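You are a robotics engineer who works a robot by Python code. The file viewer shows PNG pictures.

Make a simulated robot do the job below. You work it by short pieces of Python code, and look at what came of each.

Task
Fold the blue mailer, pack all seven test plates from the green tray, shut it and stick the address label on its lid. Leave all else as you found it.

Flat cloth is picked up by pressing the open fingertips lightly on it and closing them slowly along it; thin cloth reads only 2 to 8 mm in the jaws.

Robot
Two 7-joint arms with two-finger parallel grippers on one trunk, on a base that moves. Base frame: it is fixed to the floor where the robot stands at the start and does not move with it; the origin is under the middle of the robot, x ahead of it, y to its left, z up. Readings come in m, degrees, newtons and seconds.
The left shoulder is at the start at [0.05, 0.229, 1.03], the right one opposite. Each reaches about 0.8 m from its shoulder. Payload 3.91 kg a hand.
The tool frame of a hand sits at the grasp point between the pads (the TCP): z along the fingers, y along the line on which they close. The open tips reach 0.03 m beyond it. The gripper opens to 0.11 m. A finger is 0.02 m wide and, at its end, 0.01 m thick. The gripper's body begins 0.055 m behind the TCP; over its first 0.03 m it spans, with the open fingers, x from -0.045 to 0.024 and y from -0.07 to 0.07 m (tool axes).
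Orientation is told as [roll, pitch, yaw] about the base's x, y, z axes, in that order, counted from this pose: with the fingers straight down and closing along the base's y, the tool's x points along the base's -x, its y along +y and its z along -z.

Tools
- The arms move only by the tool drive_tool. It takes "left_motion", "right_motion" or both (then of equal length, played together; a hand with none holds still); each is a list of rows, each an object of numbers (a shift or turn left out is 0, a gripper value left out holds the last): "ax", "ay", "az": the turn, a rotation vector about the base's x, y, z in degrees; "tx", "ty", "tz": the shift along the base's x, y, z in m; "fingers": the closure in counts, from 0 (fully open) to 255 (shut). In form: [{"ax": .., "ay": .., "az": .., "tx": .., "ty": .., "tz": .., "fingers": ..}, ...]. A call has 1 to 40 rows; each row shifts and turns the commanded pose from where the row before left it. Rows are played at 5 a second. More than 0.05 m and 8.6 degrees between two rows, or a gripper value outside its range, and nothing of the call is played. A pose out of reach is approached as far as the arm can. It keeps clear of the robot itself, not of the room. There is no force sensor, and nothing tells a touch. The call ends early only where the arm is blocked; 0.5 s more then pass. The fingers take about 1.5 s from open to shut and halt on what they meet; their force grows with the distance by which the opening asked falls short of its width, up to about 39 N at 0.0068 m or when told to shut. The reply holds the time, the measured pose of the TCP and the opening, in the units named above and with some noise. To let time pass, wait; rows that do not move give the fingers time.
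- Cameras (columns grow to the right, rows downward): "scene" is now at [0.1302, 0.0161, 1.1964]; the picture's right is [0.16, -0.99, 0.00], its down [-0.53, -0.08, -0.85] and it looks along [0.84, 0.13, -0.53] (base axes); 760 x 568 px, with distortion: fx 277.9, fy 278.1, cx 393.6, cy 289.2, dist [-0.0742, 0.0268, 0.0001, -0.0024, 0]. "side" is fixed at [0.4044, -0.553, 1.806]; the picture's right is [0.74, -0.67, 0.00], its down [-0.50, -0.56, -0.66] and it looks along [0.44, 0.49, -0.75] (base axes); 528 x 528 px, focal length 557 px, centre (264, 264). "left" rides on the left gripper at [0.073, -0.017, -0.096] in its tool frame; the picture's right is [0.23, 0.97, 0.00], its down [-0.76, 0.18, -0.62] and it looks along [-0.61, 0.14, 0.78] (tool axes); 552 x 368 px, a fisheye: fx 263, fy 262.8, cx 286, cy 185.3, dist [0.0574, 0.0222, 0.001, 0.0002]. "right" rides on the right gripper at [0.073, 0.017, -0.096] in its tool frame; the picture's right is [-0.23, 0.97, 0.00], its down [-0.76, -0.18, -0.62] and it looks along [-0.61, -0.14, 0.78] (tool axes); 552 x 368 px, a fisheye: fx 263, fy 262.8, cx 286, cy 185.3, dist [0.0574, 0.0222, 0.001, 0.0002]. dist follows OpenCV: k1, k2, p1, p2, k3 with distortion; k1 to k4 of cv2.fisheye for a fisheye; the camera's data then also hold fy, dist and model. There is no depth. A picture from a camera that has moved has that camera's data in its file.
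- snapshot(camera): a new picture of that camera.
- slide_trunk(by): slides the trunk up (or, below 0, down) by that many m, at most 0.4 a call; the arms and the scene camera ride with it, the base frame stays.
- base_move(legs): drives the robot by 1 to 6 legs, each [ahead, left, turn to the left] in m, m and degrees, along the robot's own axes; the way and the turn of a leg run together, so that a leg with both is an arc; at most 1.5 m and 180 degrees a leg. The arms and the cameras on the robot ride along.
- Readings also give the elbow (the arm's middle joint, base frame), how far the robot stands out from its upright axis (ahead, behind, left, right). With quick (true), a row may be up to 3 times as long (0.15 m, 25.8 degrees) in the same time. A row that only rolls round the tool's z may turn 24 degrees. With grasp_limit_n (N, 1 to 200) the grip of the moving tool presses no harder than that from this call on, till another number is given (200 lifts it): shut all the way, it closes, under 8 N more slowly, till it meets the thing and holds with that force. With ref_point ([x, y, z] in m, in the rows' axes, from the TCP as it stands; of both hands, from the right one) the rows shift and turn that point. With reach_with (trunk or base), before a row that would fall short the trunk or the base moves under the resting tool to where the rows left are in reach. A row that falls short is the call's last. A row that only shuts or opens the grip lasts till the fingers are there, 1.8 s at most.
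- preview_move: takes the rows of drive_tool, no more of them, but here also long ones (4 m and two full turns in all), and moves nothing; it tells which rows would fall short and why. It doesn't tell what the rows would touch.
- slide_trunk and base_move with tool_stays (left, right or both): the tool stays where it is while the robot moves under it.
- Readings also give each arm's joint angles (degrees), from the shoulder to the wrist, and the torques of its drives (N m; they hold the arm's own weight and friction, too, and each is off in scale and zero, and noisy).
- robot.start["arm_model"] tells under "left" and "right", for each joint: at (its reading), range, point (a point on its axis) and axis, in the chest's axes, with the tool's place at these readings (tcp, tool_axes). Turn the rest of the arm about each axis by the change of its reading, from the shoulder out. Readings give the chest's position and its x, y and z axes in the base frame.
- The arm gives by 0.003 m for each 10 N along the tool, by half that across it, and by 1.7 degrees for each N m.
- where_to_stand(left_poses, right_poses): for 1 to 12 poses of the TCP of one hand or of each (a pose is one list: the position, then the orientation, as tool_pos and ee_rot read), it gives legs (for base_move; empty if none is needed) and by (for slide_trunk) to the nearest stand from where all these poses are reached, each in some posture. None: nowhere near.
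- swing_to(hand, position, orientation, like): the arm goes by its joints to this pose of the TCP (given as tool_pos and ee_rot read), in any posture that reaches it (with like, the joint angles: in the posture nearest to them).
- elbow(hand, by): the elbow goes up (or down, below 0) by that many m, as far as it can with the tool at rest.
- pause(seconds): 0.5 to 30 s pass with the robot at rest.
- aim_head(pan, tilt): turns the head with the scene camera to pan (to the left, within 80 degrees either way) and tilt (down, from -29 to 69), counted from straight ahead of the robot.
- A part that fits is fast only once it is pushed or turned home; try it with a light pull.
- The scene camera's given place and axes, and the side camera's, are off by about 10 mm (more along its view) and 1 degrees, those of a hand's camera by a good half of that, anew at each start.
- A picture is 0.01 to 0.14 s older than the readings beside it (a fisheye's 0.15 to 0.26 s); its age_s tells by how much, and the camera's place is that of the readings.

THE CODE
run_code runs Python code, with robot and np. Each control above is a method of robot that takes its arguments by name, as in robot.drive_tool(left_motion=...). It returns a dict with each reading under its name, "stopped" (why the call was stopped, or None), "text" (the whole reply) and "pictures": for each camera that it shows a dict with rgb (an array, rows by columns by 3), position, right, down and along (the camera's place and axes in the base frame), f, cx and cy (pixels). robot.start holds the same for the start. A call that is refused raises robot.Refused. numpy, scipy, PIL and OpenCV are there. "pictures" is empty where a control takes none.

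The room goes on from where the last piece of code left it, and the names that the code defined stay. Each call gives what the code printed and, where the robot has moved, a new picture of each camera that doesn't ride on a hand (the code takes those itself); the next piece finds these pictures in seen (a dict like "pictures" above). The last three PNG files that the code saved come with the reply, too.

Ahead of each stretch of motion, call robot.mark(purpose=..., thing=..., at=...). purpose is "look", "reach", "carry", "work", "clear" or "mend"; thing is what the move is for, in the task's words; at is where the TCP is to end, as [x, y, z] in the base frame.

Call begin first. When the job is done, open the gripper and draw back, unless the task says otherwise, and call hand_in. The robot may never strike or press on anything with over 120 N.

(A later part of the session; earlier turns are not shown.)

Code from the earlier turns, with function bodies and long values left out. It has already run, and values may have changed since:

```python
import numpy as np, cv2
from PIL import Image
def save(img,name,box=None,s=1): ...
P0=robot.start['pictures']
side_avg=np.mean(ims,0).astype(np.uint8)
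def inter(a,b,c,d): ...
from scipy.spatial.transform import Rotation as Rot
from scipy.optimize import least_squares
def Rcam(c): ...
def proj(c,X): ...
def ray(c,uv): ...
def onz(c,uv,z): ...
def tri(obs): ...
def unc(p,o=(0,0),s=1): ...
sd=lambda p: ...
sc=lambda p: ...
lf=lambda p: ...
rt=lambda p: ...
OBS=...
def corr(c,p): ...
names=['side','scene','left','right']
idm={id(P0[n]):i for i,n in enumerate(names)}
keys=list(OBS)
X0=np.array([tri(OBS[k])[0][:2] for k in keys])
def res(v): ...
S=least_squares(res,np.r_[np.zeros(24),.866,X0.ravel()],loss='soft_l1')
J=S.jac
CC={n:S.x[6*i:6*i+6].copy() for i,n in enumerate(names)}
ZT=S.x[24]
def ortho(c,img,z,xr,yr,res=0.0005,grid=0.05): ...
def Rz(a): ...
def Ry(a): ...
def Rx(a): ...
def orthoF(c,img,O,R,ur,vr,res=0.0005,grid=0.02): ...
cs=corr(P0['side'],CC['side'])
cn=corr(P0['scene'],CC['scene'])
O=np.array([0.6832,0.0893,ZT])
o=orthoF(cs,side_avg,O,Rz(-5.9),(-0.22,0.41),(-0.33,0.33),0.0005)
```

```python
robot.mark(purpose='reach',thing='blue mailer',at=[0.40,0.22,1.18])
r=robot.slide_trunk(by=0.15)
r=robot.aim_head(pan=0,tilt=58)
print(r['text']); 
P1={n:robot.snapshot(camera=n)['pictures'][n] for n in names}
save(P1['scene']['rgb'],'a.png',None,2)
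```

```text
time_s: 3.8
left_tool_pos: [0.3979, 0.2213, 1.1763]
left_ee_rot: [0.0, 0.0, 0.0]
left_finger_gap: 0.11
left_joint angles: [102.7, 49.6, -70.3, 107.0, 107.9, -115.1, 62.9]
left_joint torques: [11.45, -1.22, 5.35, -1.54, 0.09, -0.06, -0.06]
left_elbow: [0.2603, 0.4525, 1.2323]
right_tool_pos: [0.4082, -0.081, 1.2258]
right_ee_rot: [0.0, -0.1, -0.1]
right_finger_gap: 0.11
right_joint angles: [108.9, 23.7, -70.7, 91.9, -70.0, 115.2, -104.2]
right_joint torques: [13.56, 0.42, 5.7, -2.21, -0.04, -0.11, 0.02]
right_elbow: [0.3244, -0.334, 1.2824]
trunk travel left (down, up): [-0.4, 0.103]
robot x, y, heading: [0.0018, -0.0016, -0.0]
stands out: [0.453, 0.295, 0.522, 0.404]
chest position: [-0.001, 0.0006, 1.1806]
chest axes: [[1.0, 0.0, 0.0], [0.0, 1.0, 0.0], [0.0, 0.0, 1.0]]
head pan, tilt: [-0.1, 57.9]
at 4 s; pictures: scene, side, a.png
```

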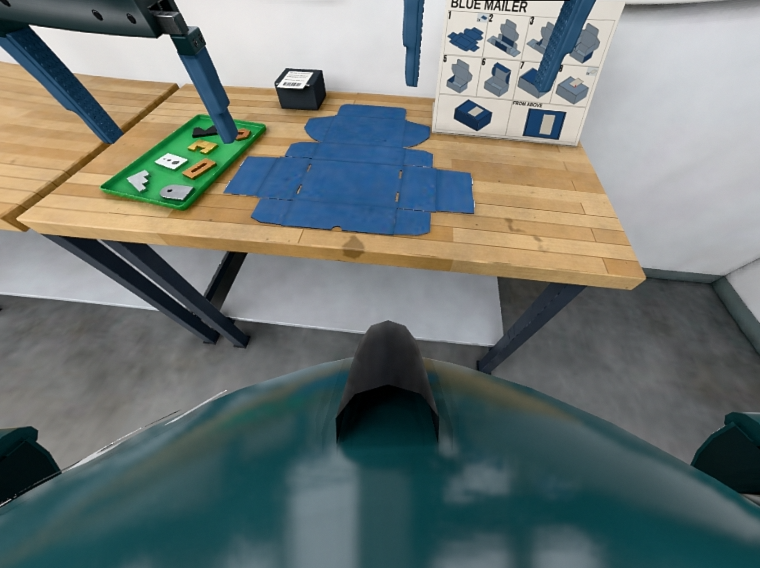

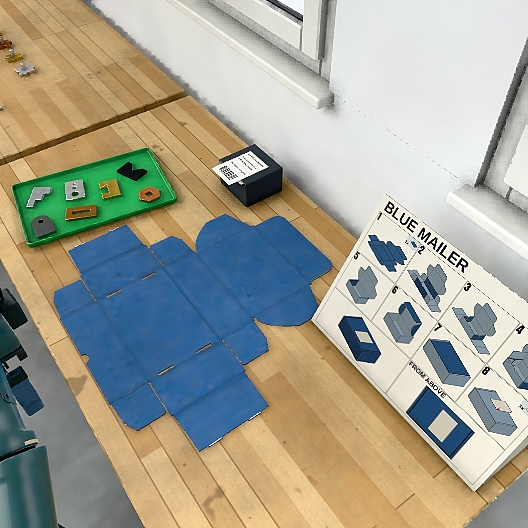

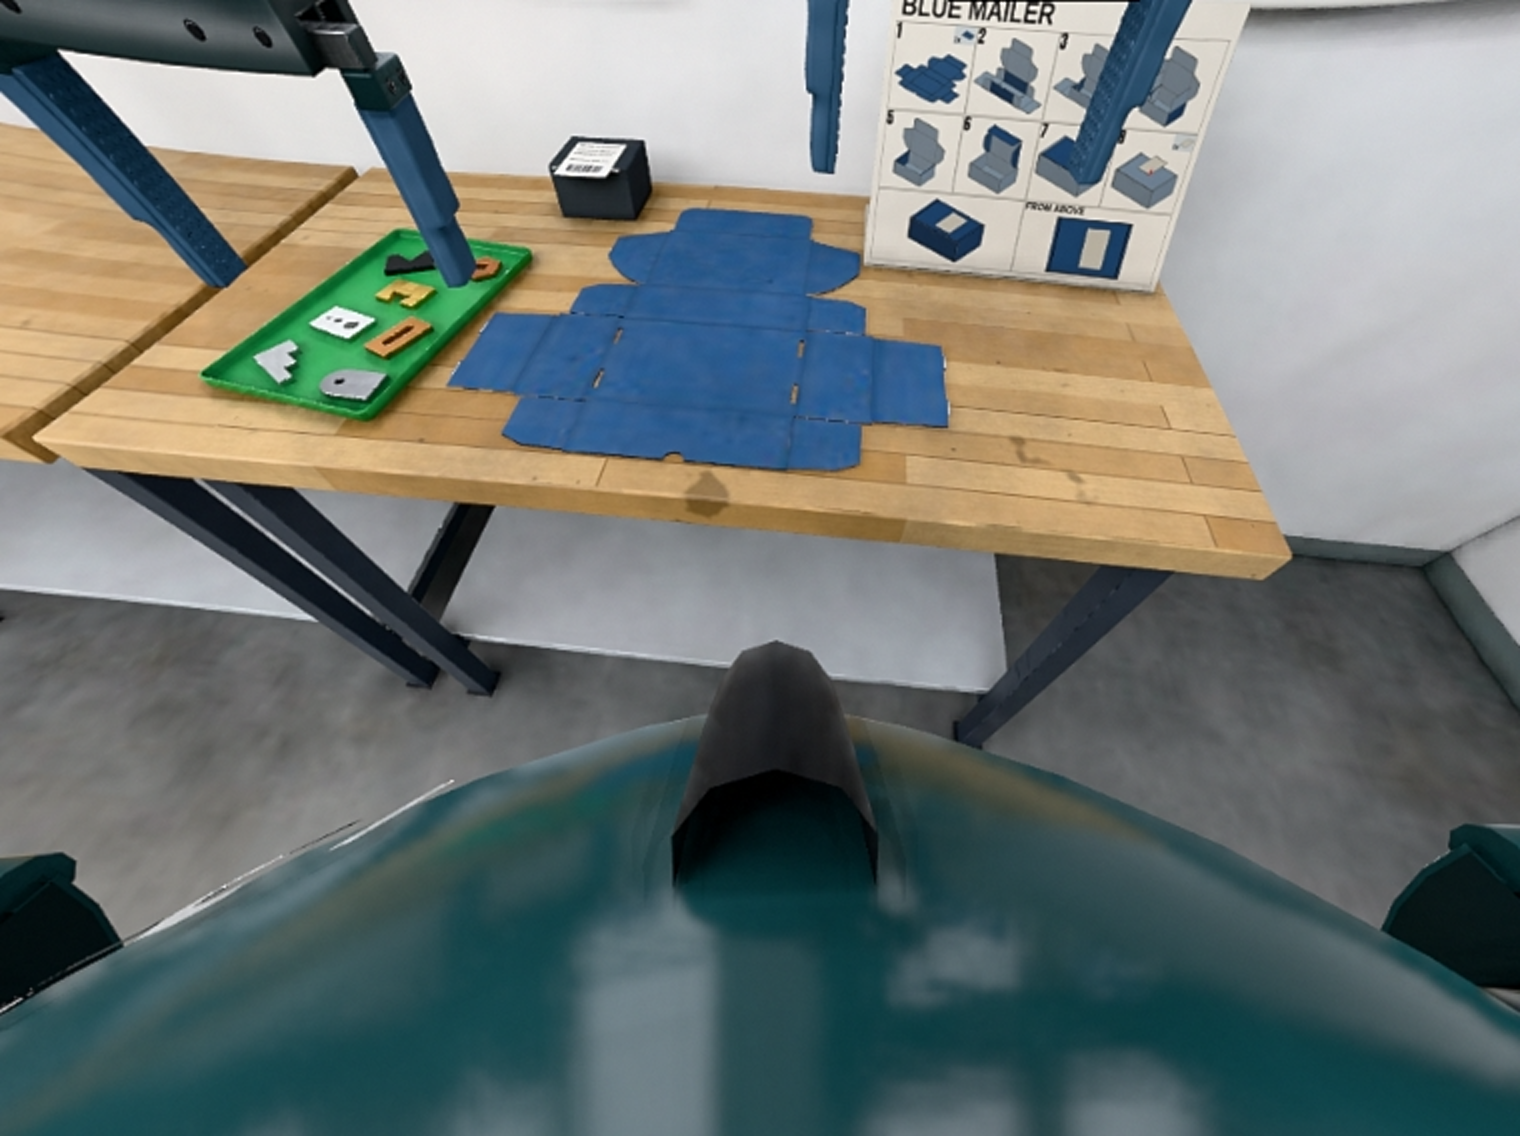

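```python
AM=robot.start['arm_model']
def fk(h,q,full=False):
    m=AM[h]; R=np.eye(3); t=np.zeros(3); pts=[]; axs=[]
    for i in range(7):
        p=np.array(m['point'][i]); a=np.array(m['axis'][i]); a=a/np.linalg.norm(a)
        pts.append(R@p+t); axs.append(R@a)
        Ri=Rot.from_rotvec(a*np.radians(q[i]-m['at'][i])).as_matrix()
        t=t+R@(p-Ri@p); R=R@Ri
    P=R@np.array(m['tcp'])+t; Rt=R@np.array(m['tool_axes']).T
    return (P,Rt,np.array(pts),np.array(axs)) if full else (P,Rt)
R0=np.diag([-1.,1,-1])
def rpy2R(e): return Rot.from_euler('xyz',e,degrees=True).as_matrix()@R0
def R2rpy(R): return Rot.from_matrix(R@R0.T).as_euler('xyz',degrees=True)
def ik(h,P,R,q0,it=150):
    rg=np.array(AM[h]['range']); q=np.clip(np.array(q0,float),rg[:,0]+.5,rg[:,1]-.5)
    def f(q):
        p,r=fk(h,q); return np.r_[(p-P)*1000,Rot.from_matrix(r@R.T).as_rotvec()*200,(q-q0)*0.003]
    def jac(q):
        p,r,pts,ax=fk(h,q,True); k=np.pi/180
        return np.vstack([np.cross(ax,p-pts).T*1000*k,ax.T*200*k,np.eye(7)*0.003])
    s=least_squares(f,q,jac,bounds=(rg[:,0],rg[:,1]),max_nfev=it)
    return s.x,np.linalg.norm(s.fun[:6])
# blank model: polygons in flat frame (mm), hinge tree
def mir(p): return [(u,-v) for u,v in p]
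ear=[(83,117),(83,188),(88,193),(143,193),(155,170),(158,117)]
wing=[(165,109.5),(170,128),(183,146),(200,162),(230,182),(284,182),(310,109.5)]
PAN={'base':(None,None,None,[(-80,-121),(80,-121),(80,121),(-80,121)]),
'F':('base',(-80,0),(0,1),[(-80,-117),(-80,117),(-161,117),(-161,-117)]),
'B':('base',(80,0),(0,-1),[(80,-117),(80,117),(161,117),(161,-117)]),
'eFL':('F',(0,117),(1,0),[(-u,v) for u,v in ear]),'eFR':('F',(0,-117),(-1,0),[(-u,-v) for u,v in ear]),
'eBL':('B',(0,117),(1,0),ear),'eBR':('B',(0,-117),(-1,0),mir(ear)),
'lid':('B',(161,0),(0,-1),[(161,-109.5),(161,109.5),(316,109.5),(316,-109.5)]),
'wL':('lid',(0,109.5),(1,0),wing),'wR':('lid',(0,-109.5),(-1,0),mir(wing)),
'tuck':('lid',(316,0),(0,-1),[(316,-105),(316,105),(374,105),(387,99),(392,87),(392,-87),(387,-99),(374,-105)])}
for s,sg in (('L',1),('R',-1)):
    PAN['o'+s]=('base',(0,121*sg),(sg,0),[(-80,121*sg),(80,121*sg),(80,202*sg),(-80,202*sg)])
    PAN['s'+s]=('o'+s,(0,202*sg),(sg,0),[(-77,202*sg),(77,202*sg),(77,209*sg),(-77,209*sg)])
    PAN['i'+s]=('s'+s,(0,209*sg),(sg,0),[(-76,209*sg),(76,209*sg),(73,288.5*sg),(-73,288.5*sg)])
def panT(name,ang):
    par,p,a,_=PAN[name]
    if par is None: return np.eye(3),np.zeros(3)
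    R,t=panT(par,ang); p=np.array([*p,0])/1000; Ri=Rot.from_rotvec(np.array([*a,0.])*np.radians(ang.get(name,0))).as_matrix()
    return R@Ri,t+R@(p-Ri@p)
def panP(name,pts,ang,B):
    R,t=panT(name,ang); pts=np.atleast_2d(np.array(pts,float))
    if pts.shape[1]==2: pts=np.c_[pts,np.zeros(len(pts))]
    return (pts/1000@R.T+t)@B[1].T+B[0]
def overlay(c,ang,B,box=None,s=2,img=None,col=(255,255,0),extra=None):
    img=c['rgb'] if img is None else img
    if box is None: box=(0,0,img.shape[1],img.shape[0])
    o=cv2.resize(img[box[1]:box[3],box[0]:box[2]],None,fx=s,fy=s,interpolation=cv2.INTER_CUBIC)
    polys=[panP(n,PAN[n][3],ang,B) for n in PAN] if ang is not None else []
    for X in polys+(extra or []):
        X=np.vstack([X,X[:1]]); X=np.vstack([np.linspace(X[i],X[i+1],8) for i in range(len(X)-1)])
        uv=(proj(c,X)-box[:2]+.5)*s-.5
        if np.abs(uv).max()<2e4: cv2.polylines(o,[np.round(uv*16).astype(np.int32)],False,col,1,cv2.LINE_AA,4)
    return o
def put(o,n): Image.fromarray(o).save(n)
B=(O.copy(),Rz(-5.9))
put(overlay(corr(P1['scene'],CC['scene']),{},B,(80,50,520,260),3),'a.png')
put(overlay(corr(P1['right'],CC['right']),{},B,None,2.5),'b.png')
save(P1['scene']['rgb'],'c.png',(420,0,640,160),6)
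print(P1['scene']['position'])
# reach with vertical hand from chest
for h,sg in (('left',1),('right',-1)):
  q0=np.array(AM[h]['at'])
  for yaw in (0,90,-90,180):
    out=[]
    for x in (.3,.4,.5,.6,.65):
        best=min((ik(h,np.array([x,sg*.08,.904-1.18]),rpy2R([0,0,yaw]),np.r_[q0[:6],j]) for j in (-120,0,120)),key=lambda a:a[1])
        out.append((x,round(best[1],1),np.round(best[0]).astype(int).tolist()))
    print(h,yaw,out)
```

```text
[ 0.1063 -0.0001  1.3055]
left 0 [(0.3, np.float64(0.0), [75, 33, -94, 128, 73, -88, 96]), (0.4, np.float64(0.0), [78, 30, -92, 108, 77, -86, 78]), (0.5, np.float64(0.0), [76, 23, -85, 84, 77, -88, 60]), (0.6, np.float64(0.0), [80, 8, -88, 47, 83, -84, 39]), (0.65, np.float64(9.3), [81, -10, -78, 8, 75, -81, 18])]
left 90 [(0.3, np.float64(0.0), [84, 32, -103, 128, 76, -81, -172]), (0.4, np.float64(0.0), [73, 30, -86, 108, 75, -90, 167]), (0.5, np.float64(0.0), [77, 23, -87, 84, 79, -87, 151]), (0.6, np.float64(0.0), [79, 8, -86, 47, 80, -85, 129]), (0.65, np.float64(9.3), [81, -10, -74, 8, 71, -81, 108])]
left -90 [(0.3, np.float64(0.0), [73, 33, -92, 128, 72, -90, 5]), (0.4, np.float64(0.0), [76, 30, -90, 108, 77, -87, -12]), (0.5, np.float64(0.0), [79, 23, -90, 84, 80, -85, -29]), (0.6, np.float64(0.0), [80, 8, -88, 47, 82, -84, -51]), (0.65, np.float64(9.3), [81, -10, -73, 8, 71, -81, -72])]
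left 180 [(0.3, np.float64(0.0), [70, 33, -89, 128, 71, -92, -85]), (0.4, np.float64(0.0), [75, 30, -88, 108, 76, -88, -102]), (0.5, np.float64(0.0), [78, 23, -89, 84, 80, -86, -119]), (0.6, np.float64(0.0), [81, 8, -89, 47, 84, -83, -141]), (0.65, np.float64(9.3), [81, -10, -74, 8, 71, -81, -162])]
right 0 [(0.3, np.float64(0.0), [73, 33, -92, 128, -108, 90, -85]), (0.4, np.float64(0.0), [77, 30, -91, 108, -103, 86, -102]), (0.5, np.float64(0.0), [80, 23, -91, 84, -99, 84, -119]), (0.6, np.float64(0.0), [82, 8, -91, 46, -94, 82, -141]), (0.65, np.float64(9.4), [82, -10, -89, 8, -94, 80, -162])]
right 90 [(0.3, np.float64(0.0), [84, 32, -103, 128, -104, 81, -172]), (0.4, np.float64(0.0), [75, 30, -89, 108, -104, 88, 168]), (0.5, np.float64(0.0), [79, 23, -90, 84, -100, 85, 151]), (0.6, np.float64(0.0), [82, 8, -91, 46, -95, 83, 129]), (0.65, np.float64(9.4), [82, -10, -89, 8, -94, 80, 108])]
right -90 [(0.3, np.float64(0.0), [76, 33, -95, 128, -107, 88, 6]), (0.4, np.float64(0.0), [79, 30, -93, 108, -102, 85, -11]), (0.5, np.float64(0.0), [81, 23, -92, 83, -98, 83, -29]), (0.6, np.float64(0.0), [81, 8, -90, 46, -96, 83, -51]), (0.65, np.float64(9.5), [81, -10, -82, 8, -100, 81, -72])]
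right 180 [(0.3, np.float64(0.0), [78, 33, -97, 128, -106, 86, 97]), (0.4, np.float64(0.0), [80, 30, -95, 108, -101, 84, 79]), (0.5, np.float64(0.0), [81, 23, -93, 83, -97, 83, 61]), (0.6, np.float64(0.0), [81, 8, -91, 46, -95, 83, 39]), (0.65, np.float64(9.5), [81, -10, -83, 8, -99, 81, 18])]
at 4 s; pictures: a.png, b.png, c.png
```

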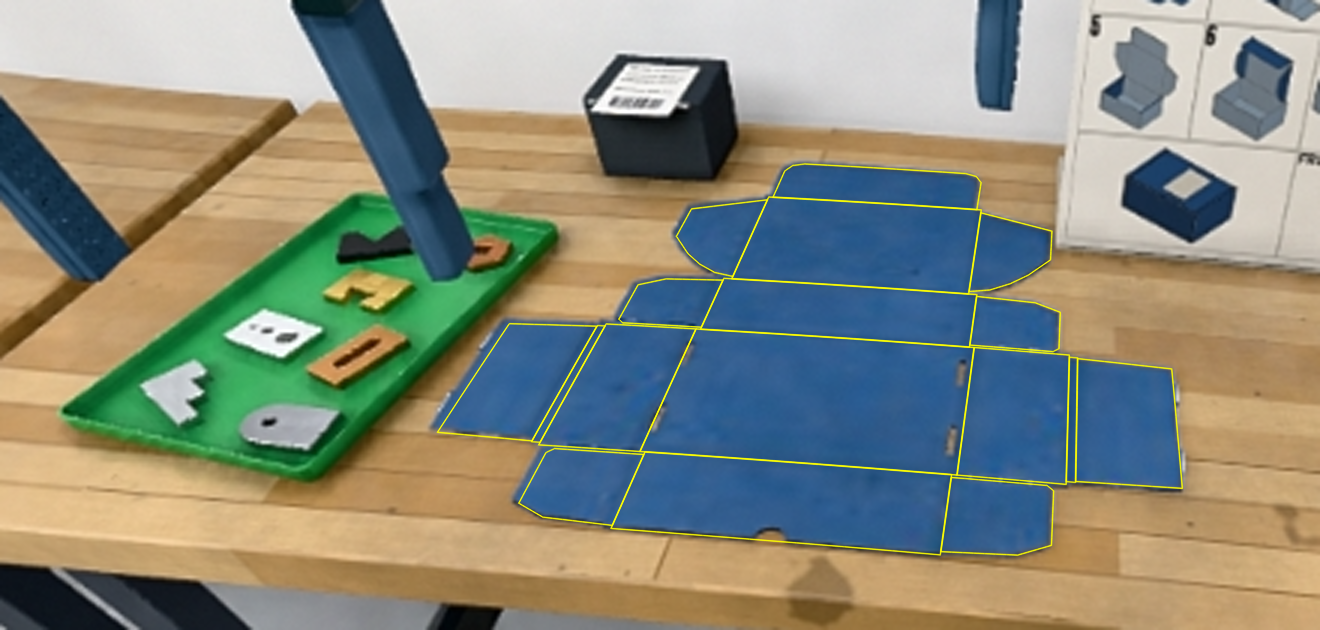

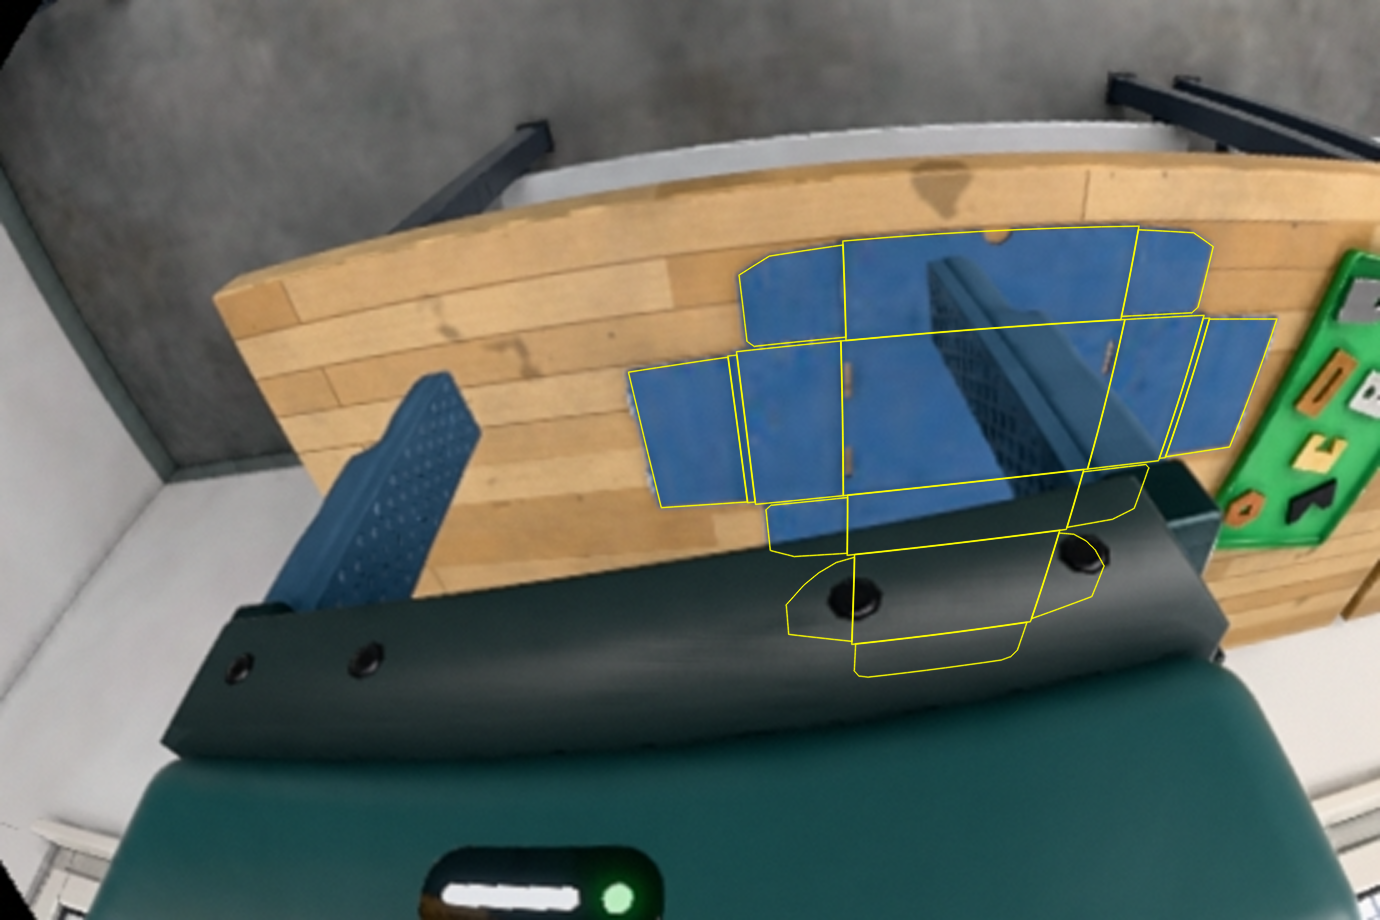

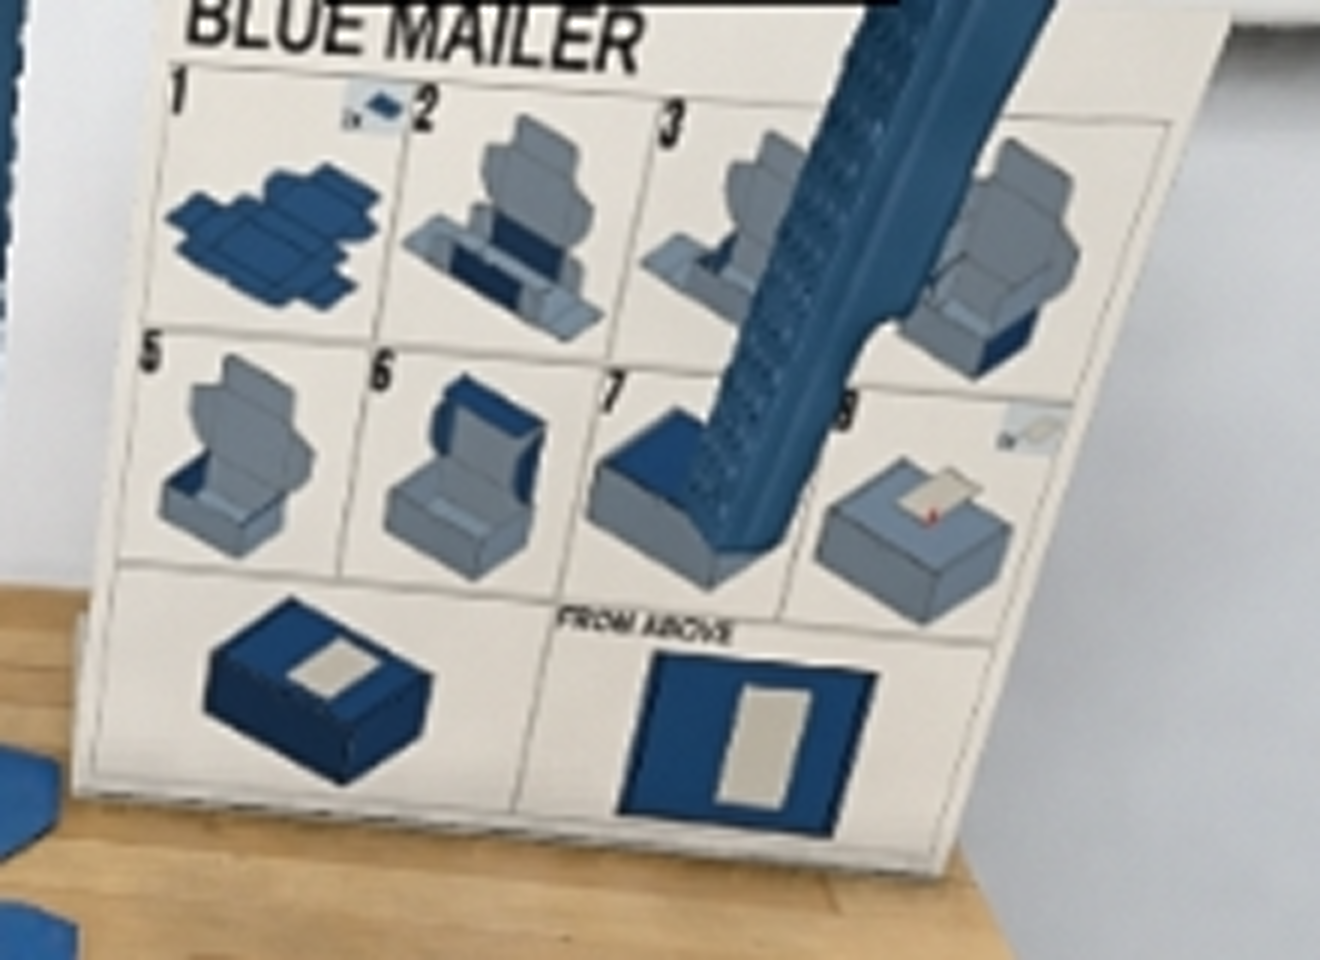

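```python
tgt=O+Rz(-5.9)@np.array([-0.48,0,0])
d=Rz(2.95)@np.array([tgt[0]-0.0018,tgt[1]+0.0016,0])
robot.mark(purpose='reach',thing='blue mailer',at=[0.62,0.32,1.18])
r=robot.base_move(legs=[[float(d[0]),float(d[1]),-5.9]])
print(tgt,r['text'])
def snaps(ns=names,k=1):
    out={}
    for n in ns:
        ps=[robot.snapshot(camera=n)['pictures'][n] for i in range(k)]
        p=dict(ps[-1])
        if k>1:
            p['rgb']=np.mean([a['rgb'] for a in ps],0).round().astype(np.uint8)
            for key in ('position','right','down','along'): p[key]=np.mean([a[key] for a in ps],0)
        out[n]=p
    return out
P2=snaps(k=3)
put(overlay(corr(P2['scene'],CC['scene']),{},B,None,2),'a.png')
put(overlay(corr(P2['right'],CC['right']),{},B,None,2.5),'b.png')
put(overlay(corr(P2['left'],CC['left']),{},B,None,2.5),'c.png')
print(robot.snapshot(camera='left').keys())
```

```text
[0.2057 0.1386 0.8742] time_s: 6.0
left_tool_pos: [0.6243, 0.3194, 1.176]
left_ee_rot: [-0.1, 0.1, -5.8]
left_finger_gap: 0.11
left_joint angles: [102.7, 49.6, -70.3, 107.0, 107.9, -115.1, 62.9]
left_joint torques: [11.66, -1.14, 5.41, -1.5, 0.1, -0.07, -0.07]
left_elbow: [0.5083, 0.5649, 1.2347]
right_tool_pos: [0.6041, 0.0173, 1.2242]
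right_ee_rot: [0.0, -0.1, -6.0]
right_finger_gap: 0.11
right_joint angles: [108.9, 23.7, -70.7, 91.9, -70.0, 115.2, -104.2]
right_joint torques: [13.91, 0.69, 5.61, -2.16, 0.0, -0.14, 0.05]
right_elbow: [0.4955, -0.2292, 1.281]
trunk travel left (down, up): [-0.4, 0.103]
robot x, y, heading: [0.2039, 0.1397, -5.8]
stands out: [0.453, 0.295, 0.522, 0.404]
chest position: [0.2063, 0.1387, 1.1801]
chest axes: [[0.9948, -0.1018, -0.0003], [0.1018, 0.9948, -0.0001], [0.0003, 0.0, 1.0]]
head pan, tilt: [-0.1, 57.9]
dict_keys(['stopped', 'text', 'taken', 'pictures'])
at 6 s; pictures: scene, side, a.png, b.png, c.png
```

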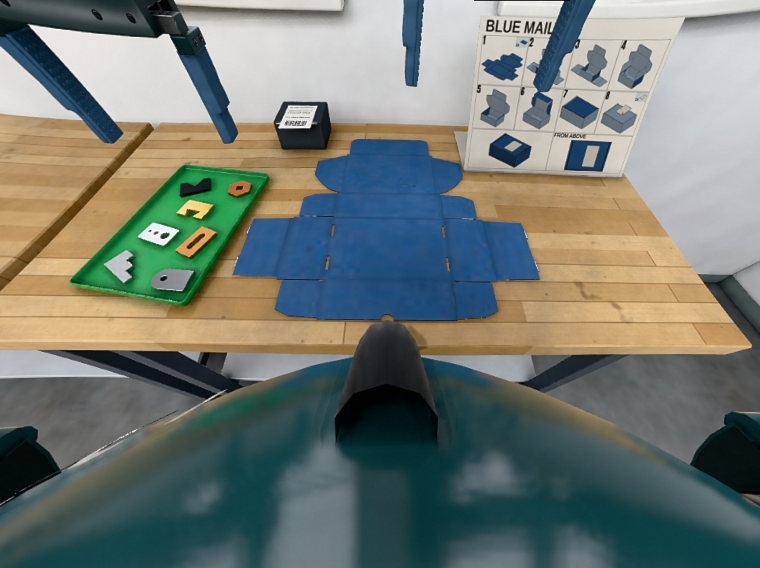

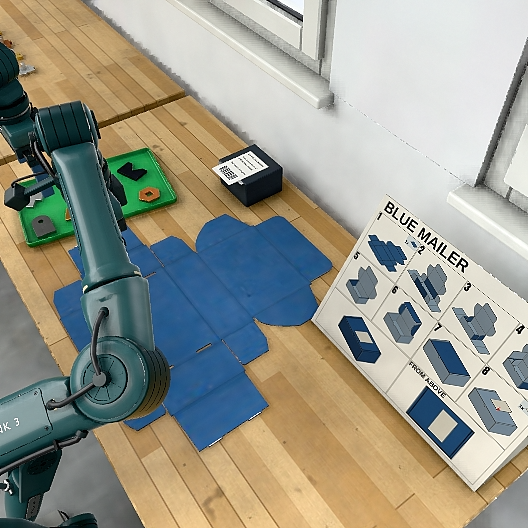

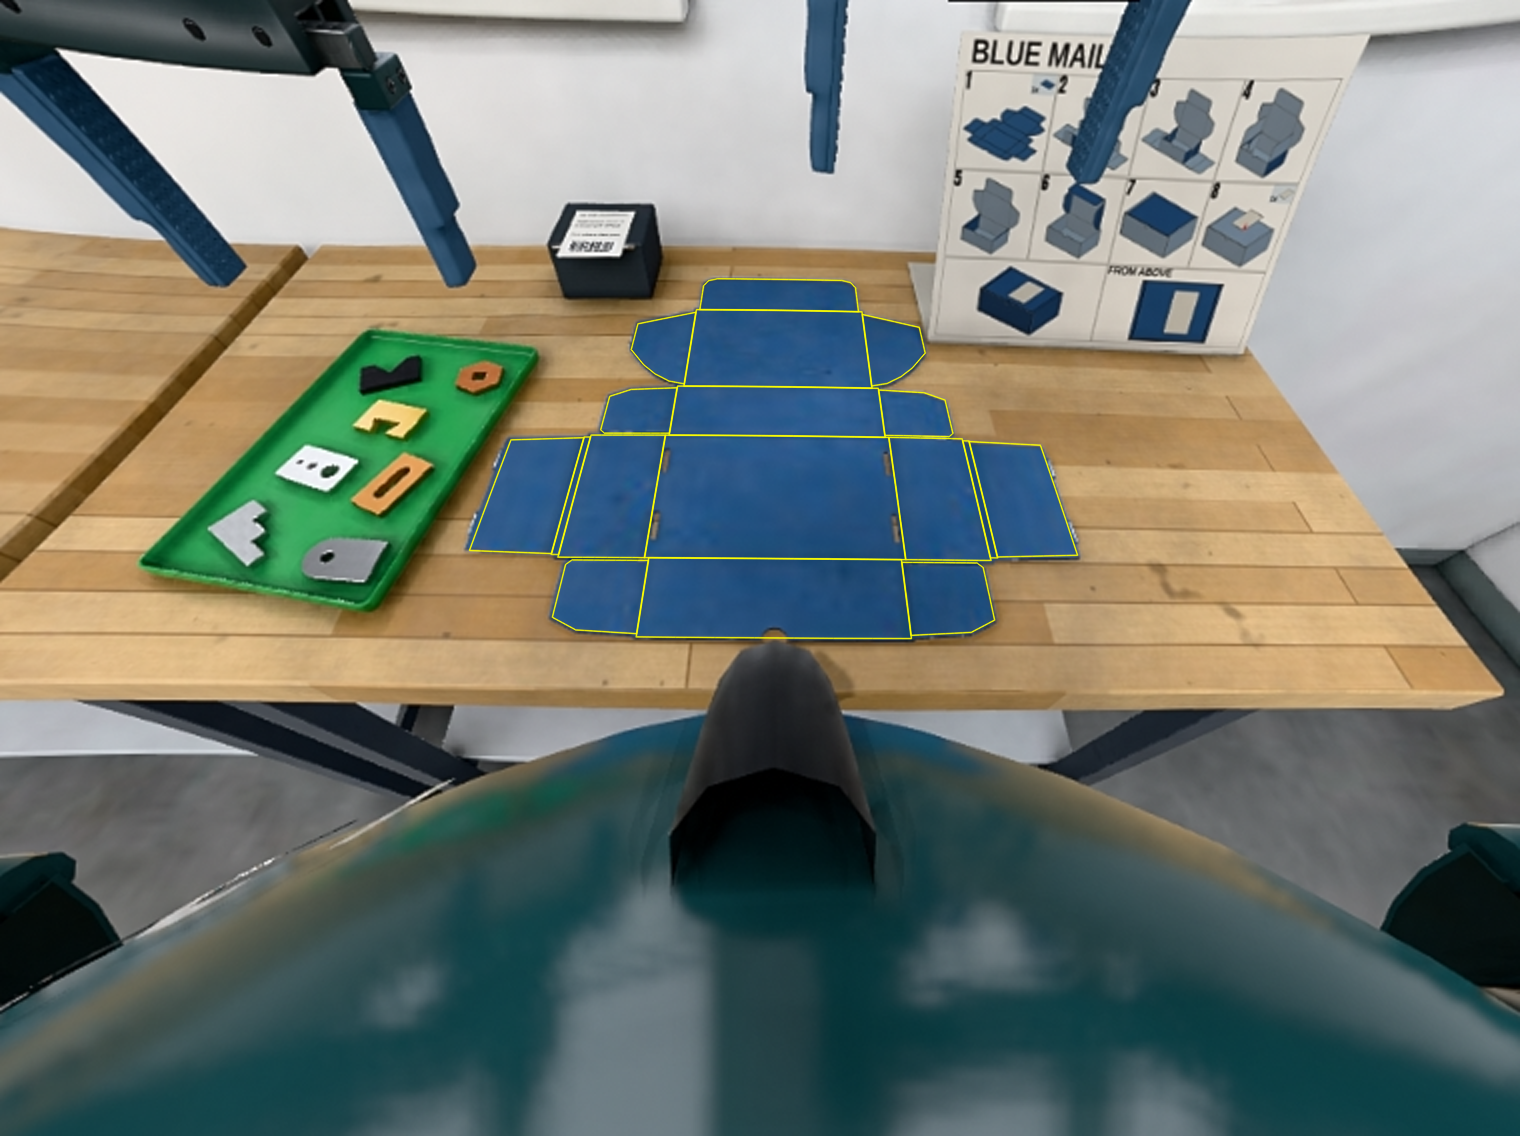

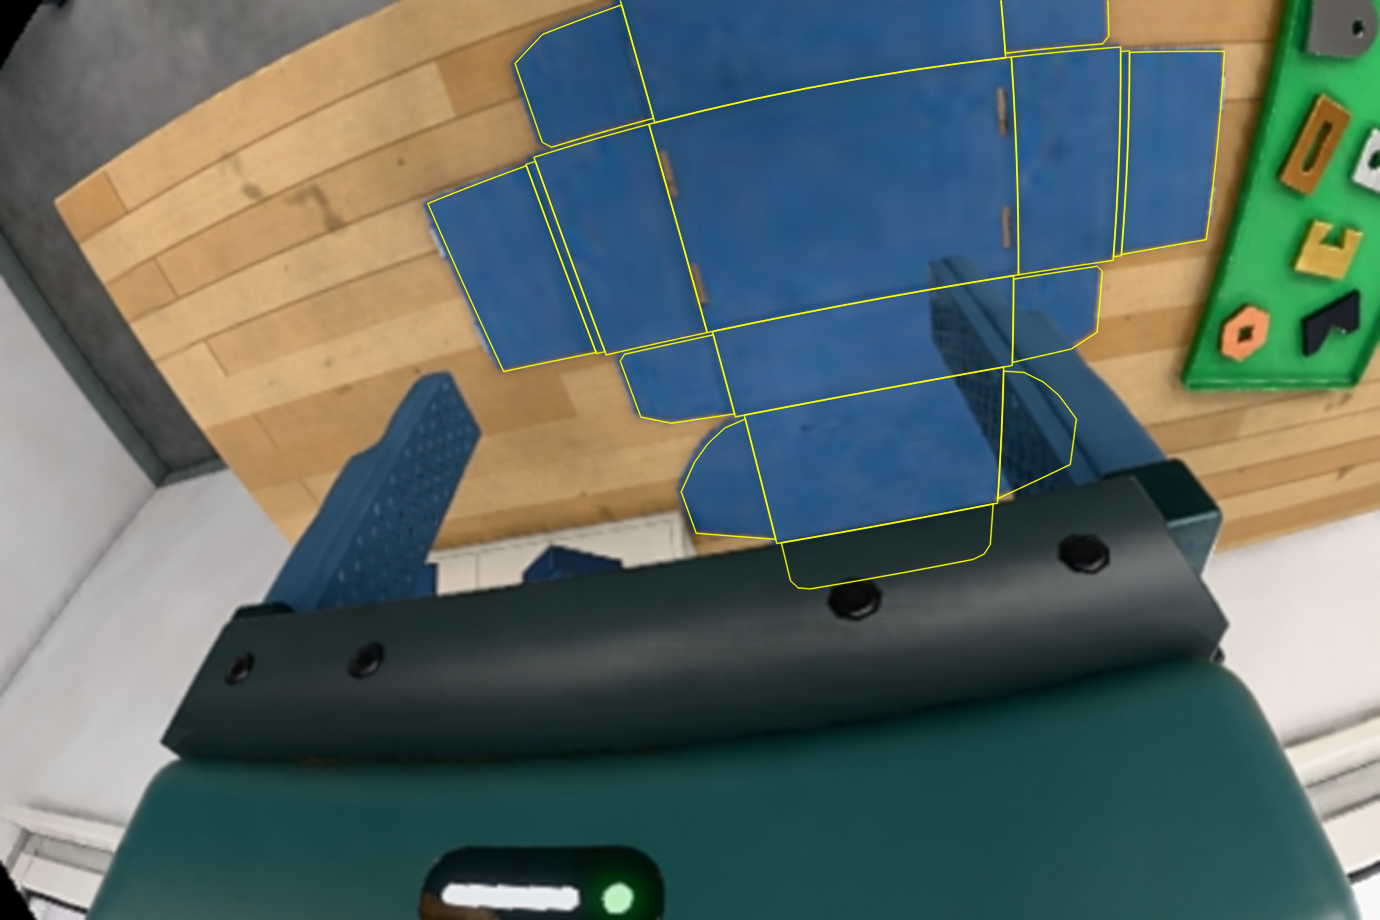

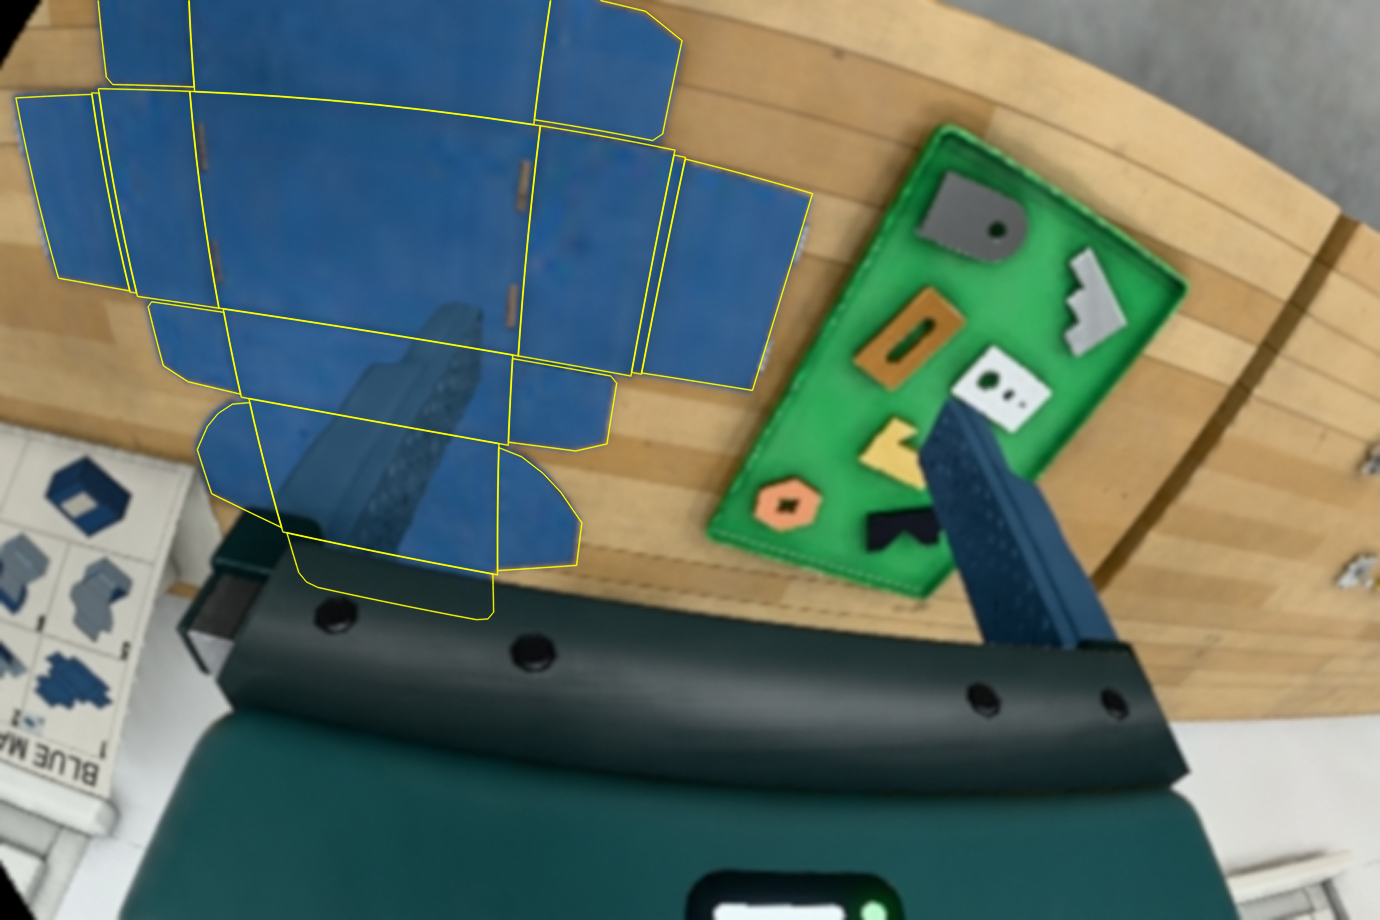

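```python
from scipy.ndimage import map_coordinates
half=[((-161,15),(-161,112)),((-158,122),(-155,166)),((-138,193),(-92,193)),((-76,214),(-73,284)),((-20,288.5),(20,288.5)),((73,284),(76,214)),((92,193),(138,193)),((155,166),(158,140)),((186,149),(226,179)),((235,182),(280,182)),((286,177),(308,115)),((322,105),(372,105)),((392,80),(392,5))]
SEG=half+[((b[0],-b[1]),(a[0],-a[1])) for a,b in half]
def edge_obs(c,B,rng=4):
    img=c['rgb'].astype(float); f=cv2.GaussianBlur(img[...,0]*0.7+img[...,1]*0.3,(0,0),0.6); bl=img[...,2]-img[...,0]
    out=[]
    for si,(a,b) in enumerate(SEG):
        a=np.array(a,float); b=np.array(b,float); L=np.linalg.norm(b-a); t=(b-a)/L; n=np.array([-t[1],t[0]])
        for s in np.linspace(0,L,max(3,int(L/8))):
            p=a+s*t; uv=proj(c,panP('base',[p,p+t,p+n],{},B)); tt=uv[1]-uv[0]; nn=np.array([-tt[1],tt[0]]); nn/=np.linalg.norm(nn)
            if nn@(uv[2]-uv[0])<0: nn=-nn
            k=np.arange(-rng,rng+.01,.25); q=uv[0]+k[:,None]*nn
            if q.min()<2 or q[:,0].max()>img.shape[1]-3 or q[:,1].max()>img.shape[0]-3: continue
            v=map_coordinates(f,[q[:,1],q[:,0]],order=1); w=map_coordinates(bl,[q[:,1],q[:,0]],order=1)
            if not(w[0]>45 and w[-1]<-35): continue
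            lo,hi=v[:3].mean(),v[-3:].mean(); i=np.where(v>(lo+hi)/2)[0][0]
            if i==0: continue
            kk=k[i-1]+.25*((lo+hi)/2-v[i-1])/(v[i]-v[i-1]); out.append((p,n,uv[0]+kk*nn,nn,si))
    return out
views=[('side',dict(P0['side'],rgb=side_avg))]+[(n,P[n]) for P in (P0,P1,P2) for n in ('scene','left','right')]
EO=[edge_obs(corr(c,CC[n]),B) for n,c in views]; print([len(e) for e in EO])
def res2(v,show=False):
    Bv=(v[24:27],Rz(v[27])); r=[]
    for j,((n,c),E) in enumerate(zip(views,EO)):
        i=names.index(n); cc=corr(corr(c,v[6*i:6*i+6]),v[55+6*j:61+6*j])
        p=np.array([e[0]*v[28]+e[1]*v[29+e[4]%13] for e in E]); uv=proj(cc,panP('base',p,{},Bv))
        rr=np.sum((uv-np.array([e[2] for e in E]))*np.array([e[3] for e in E]),1)+v[42+i]
        if show: print(n,np.round(rr.std(),2),end=' ')
        r+=list(rr/0.6)
        r+=list(v[55+6*j:58+6*j]/0.0004)+list(v[58+6*j:61+6*j]/0.0008)
    for i in range(4):
        s=1 if i<2 else .55
        r+=list(v[6*i:6*i+3]/(0.007*s))+list(v[6*i+3:6*i+6]/(np.radians(.7)*s))
    r+=list(v[29:42]/0.8)+list(v[42:55]/0.5)
    return np.array(r)
v0=np.r_[np.concatenate([CC[n] for n in names]),O,-5.9,1,np.zeros(26),np.zeros(6*len(views))]
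S2=least_squares(res2,v0,loss='soft_l1',x_scale='jac'); v=S2.x; res2(v,True)
sdv=np.sqrt(np.diag(np.linalg.inv(S2.jac.T@S2.jac)))
print(); print(v[:24].reshape(4,6)); print(v[24:29],sdv[24:29]); print(v[29:42].round(1),v[42:46])
```

```text
[165, 144, 59, 67, 165, 87, 87, 165, 96, 79]
side 0.25 scene 0.31 left 0.29 right 0.26 scene 0.24 left 0.32 right 0.22 scene 0.2 left 0.24 right 0.22 
[[ 0.0034 -0.0008 -0.0019  0.0035  0.0028 -0.0029]
 [ 0.0008 -0.0086  0.01    0.0012 -0.0196  0.0063]
 [-0.0017 -0.0018 -0.0101  0.0032 -0.0072 -0.0097]
 [ 0.0071  0.0052 -0.0004  0.0059  0.003  -0.0069]]
[ 0.6853  0.0892  0.8796 -6.288   0.9979] [0.0018 0.0031 0.0022 0.1115 0.0031]
[ 0.6 -0.2  0.1 -0.2  0.3  0.9 -0.3 -0.1  1.5 -0.2  0.5 -0.6 -0.6] [0.4281 0.4781 0.3848 0.233 ]
at 6 s; pictures: none, as the robot has not moved
```

```python
CC2={n:v[6*i:6*i+6].copy() for i,n in enumerate(names)}
def toolcam(n,c,P,R):
    c=dict(c); c['position']=R.T@(c['position']-P)
    for k in ('right','down','along'): c[k]=R.T@c[k]
    return c
TC={}
for n in ('left','right'):
    TC[n]=toolcam(n,P2[n],np.array(r[n+'_tool_pos']),rpy2R(r[n+'_ee_rot'])); print(TC[n]['position'],TC[n]['along'])
    ex=[]
    for s in (1,-1):
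        ex+=[np.array([[.01,s*.055,.03],[-.01,s*.055,.03],[-.01,s*.055,-.05],[.01,s*.055,-.05]]),np.array([[.01,s*.055,.03],[.01,s*.065,.03],[.01,s*.065,0],[.01,s*.055,0]])]
    av=np.mean([P[n]['rgb'] for P in (P0,P1)],0).astype(np.uint8)
    av=(255*(av/255.)**.7).astype(np.uint8)
    bx=[(130,105,220,215),(350,145,440,255)] if n=='left' else [(120,135,210,245),(355,90,445,200)]
    put(np.hstack([overlay(corr(TC[n],CC2[n]),None,None,b,8,img=av,extra=ex) for b in bx]),n+'.png')
save(P2['scene']['rgb'],'c.png',(390,0,440,100),10)
```

```text
[ 0.0721 -0.0164 -0.0966] [-0.6072  0.1437  0.7815]
[ 0.0742  0.0155 -0.0966] [-0.6062 -0.1428  0.7825]
at 6 s; pictures: left.png, right.png, c.png
```

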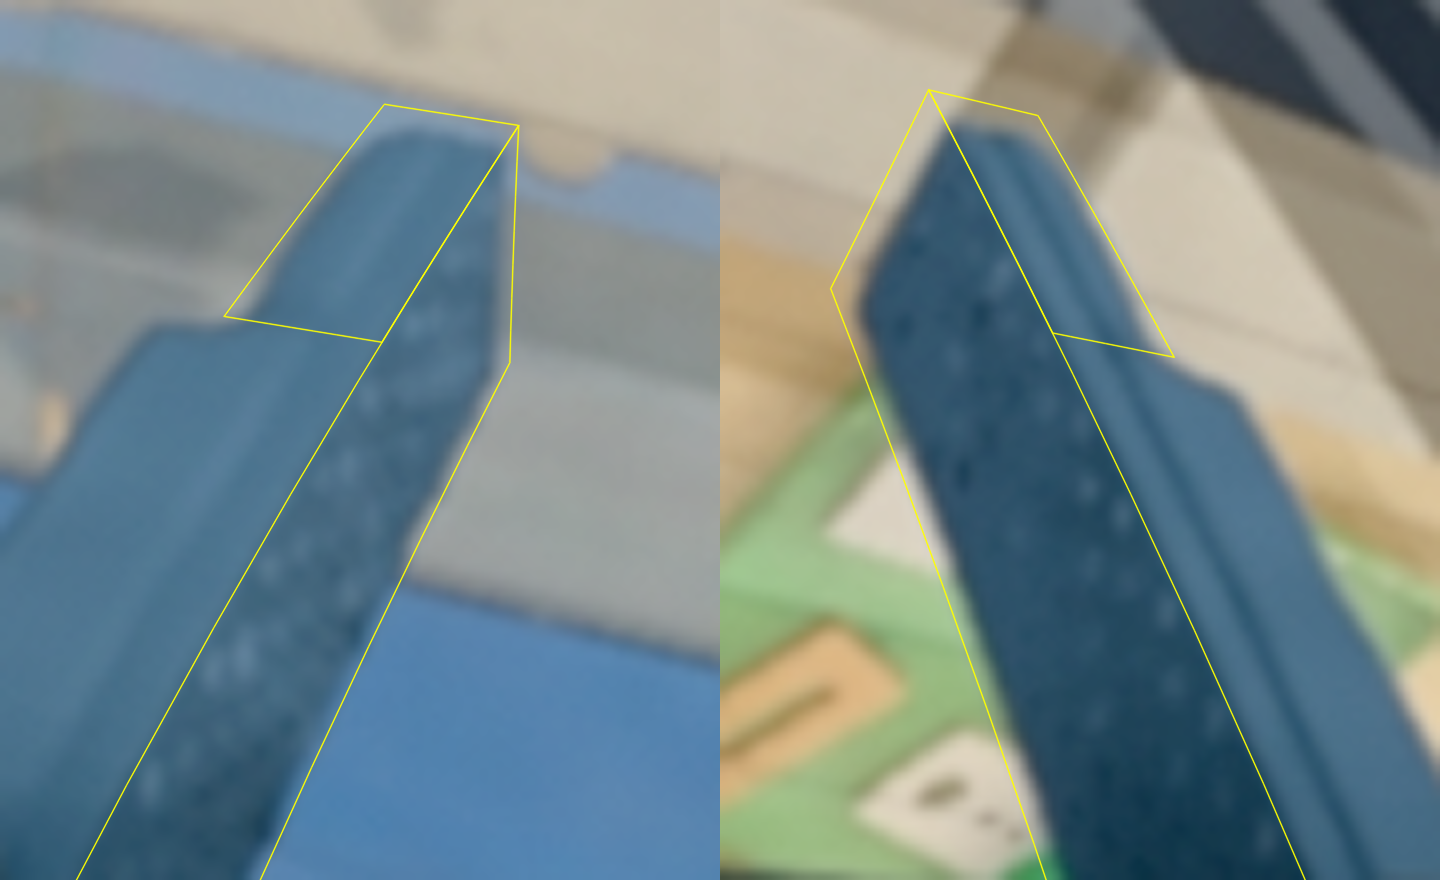

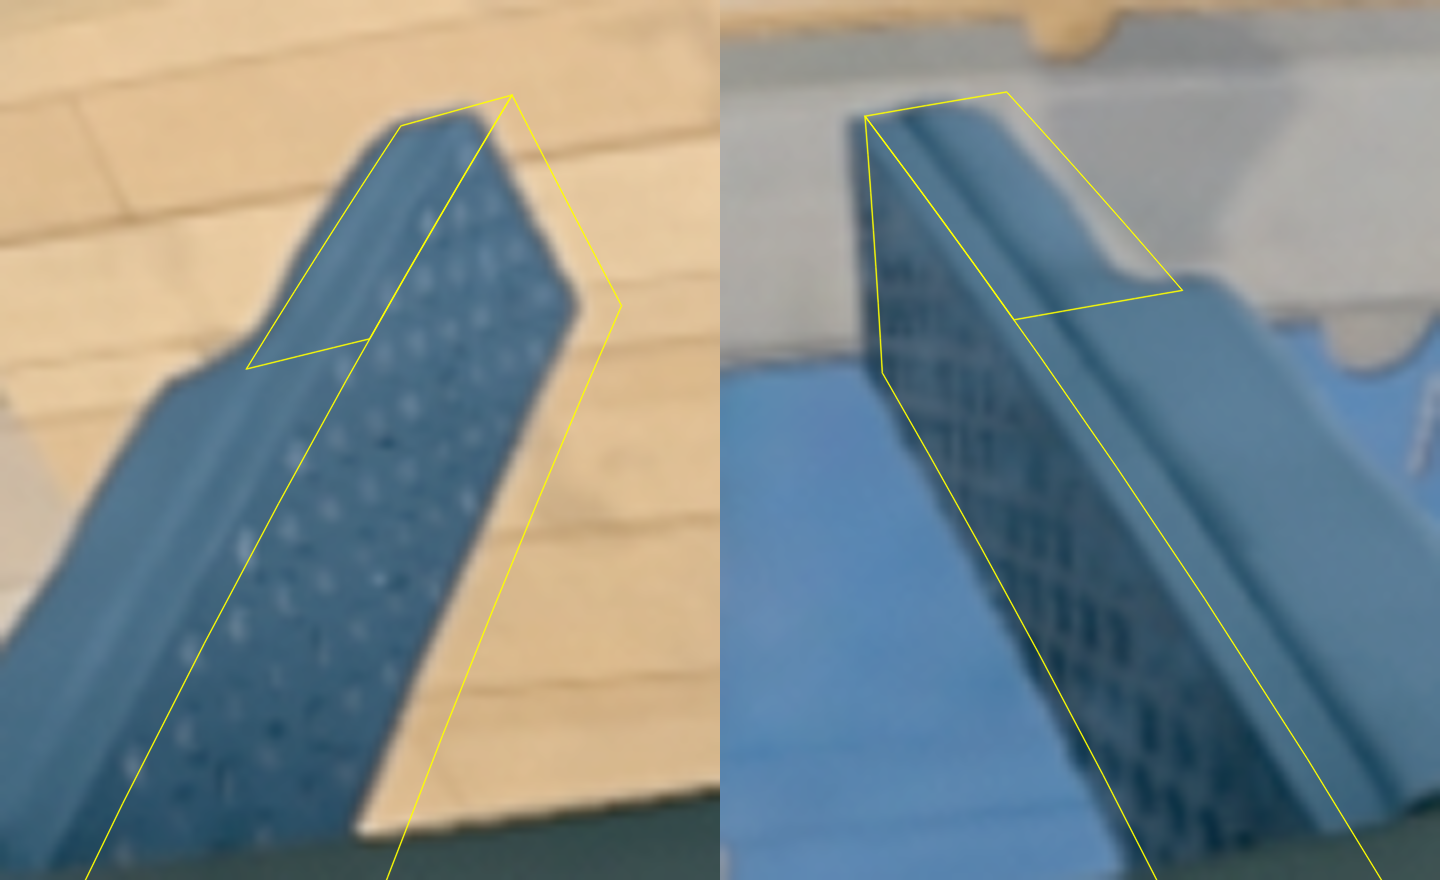

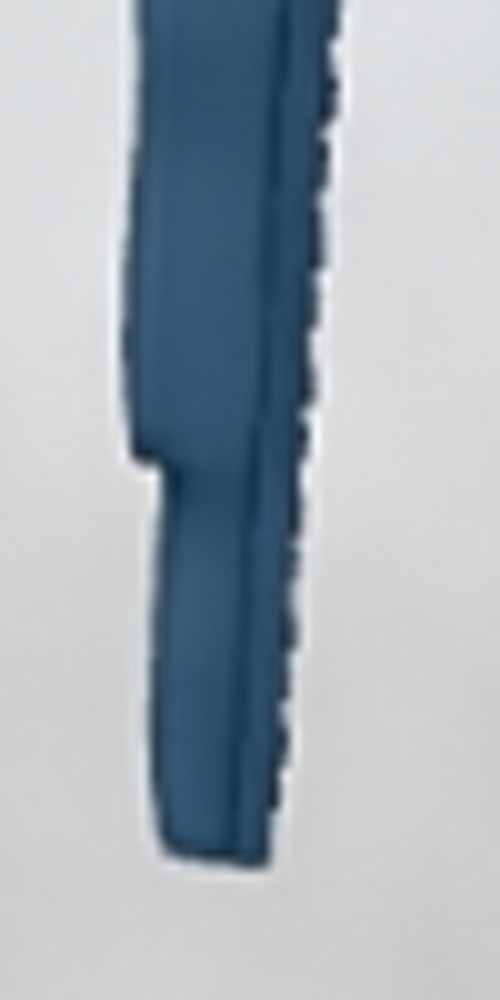

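```python
for n in ('left','right'):
    a=np.array([robot.snapshot(camera=n)['pictures'][n]['position'] for i in range(8)]); print(a.mean(0),a.std(0))
print(robot.snapshot(camera='left')['text'])
for n,s in (('left',-1),('right',1)): TC[n]['position']=np.array([.073,.017*s,-.096])
FT={'left':[((.01,-.055),unc((503,137),(130,105),8)),((-.01,-.055),unc((491,366),(130,105),8)),((.01,.055),unc((953-720,118),(350,145),8)),((-.01,.055),unc((858-720,308),(350,145),8))],
'right':[((.01,-.055),unc((477,100),(120,135),8)),((-.01,-.055),unc((583,307),(120,135),8)),((.01,.055),unc((846-720,116),(355,90),8)),((-.01,.055),unc((865-720,378),(355,90),8))]}
def res3(v,show=False):
    r=list(res2(v[:-2],show))
    for n in ('left','right'):
        i=names.index(n); cc=corr(TC[n],v[6*i:6*i+6])
        for (x,y),uv in FT[n]:
            e=proj(cc,[x*(1+v[-1]),y,.03+v[-2]])[0]-uv; r+=list(e/0.7)
            if show: print(e.round(1),end='')
    return np.array(r+[v[-1]/.05,v[-2]/.0005])
S3=least_squares(res3,np.r_[v,0,0],loss='soft_l1',x_scale='jac'); v3=S3.x; res3(v3,True)
sdv=np.sqrt(np.diag(np.linalg.inv(S3.jac.T@S3.jac)))
print(); print(v3[:24].reshape(4,6)); print(v3[24:29],sdv[24:29]); print(v3[29:42].round(1),v3[42:46],v3[-2:])
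```

```text
[0.5511 0.3105 1.2728] [0. 0. 0.]
[0.5318 0.0405 1.3207] [0. 0. 0.]
taken
side 0.25 scene 0.31 left 0.31 right 0.26 scene 0.24 left 0.33 right 0.22 scene 0.2 left 0.24 right 0.22 [0.3 0.3][0.8 1.1][-0.4 -1.1][-0.9 -0.3][-0.5  0.3][-0.   0.3][ 0.2 -0. ][ 0.1 -0.9]
[[ 0.0038 -0.0004  0.0001  0.0038  0.0026 -0.0028]
 [ 0.0005 -0.0081  0.0122  0.0012 -0.0199  0.0063]
 [-0.0016 -0.0021 -0.0063  0.0028 -0.0058 -0.0095]
 [ 0.0076  0.0044  0.0011  0.0068  0.0035 -0.0069]]
[ 0.6864  0.0893  0.8776 -6.2891  0.998 ] [0.0009 0.0006 0.001  0.0918 0.0029]
[ 0.6 -0.2  0.1 -0.2  0.2  0.9 -0.3 -0.1  1.6 -0.2  0.5 -0.6 -0.5] [0.4167 0.4768 0.2591 0.3024] [-0.0002 -0.0274]
at 6 s; pictures: none, as the robot has not moved
```

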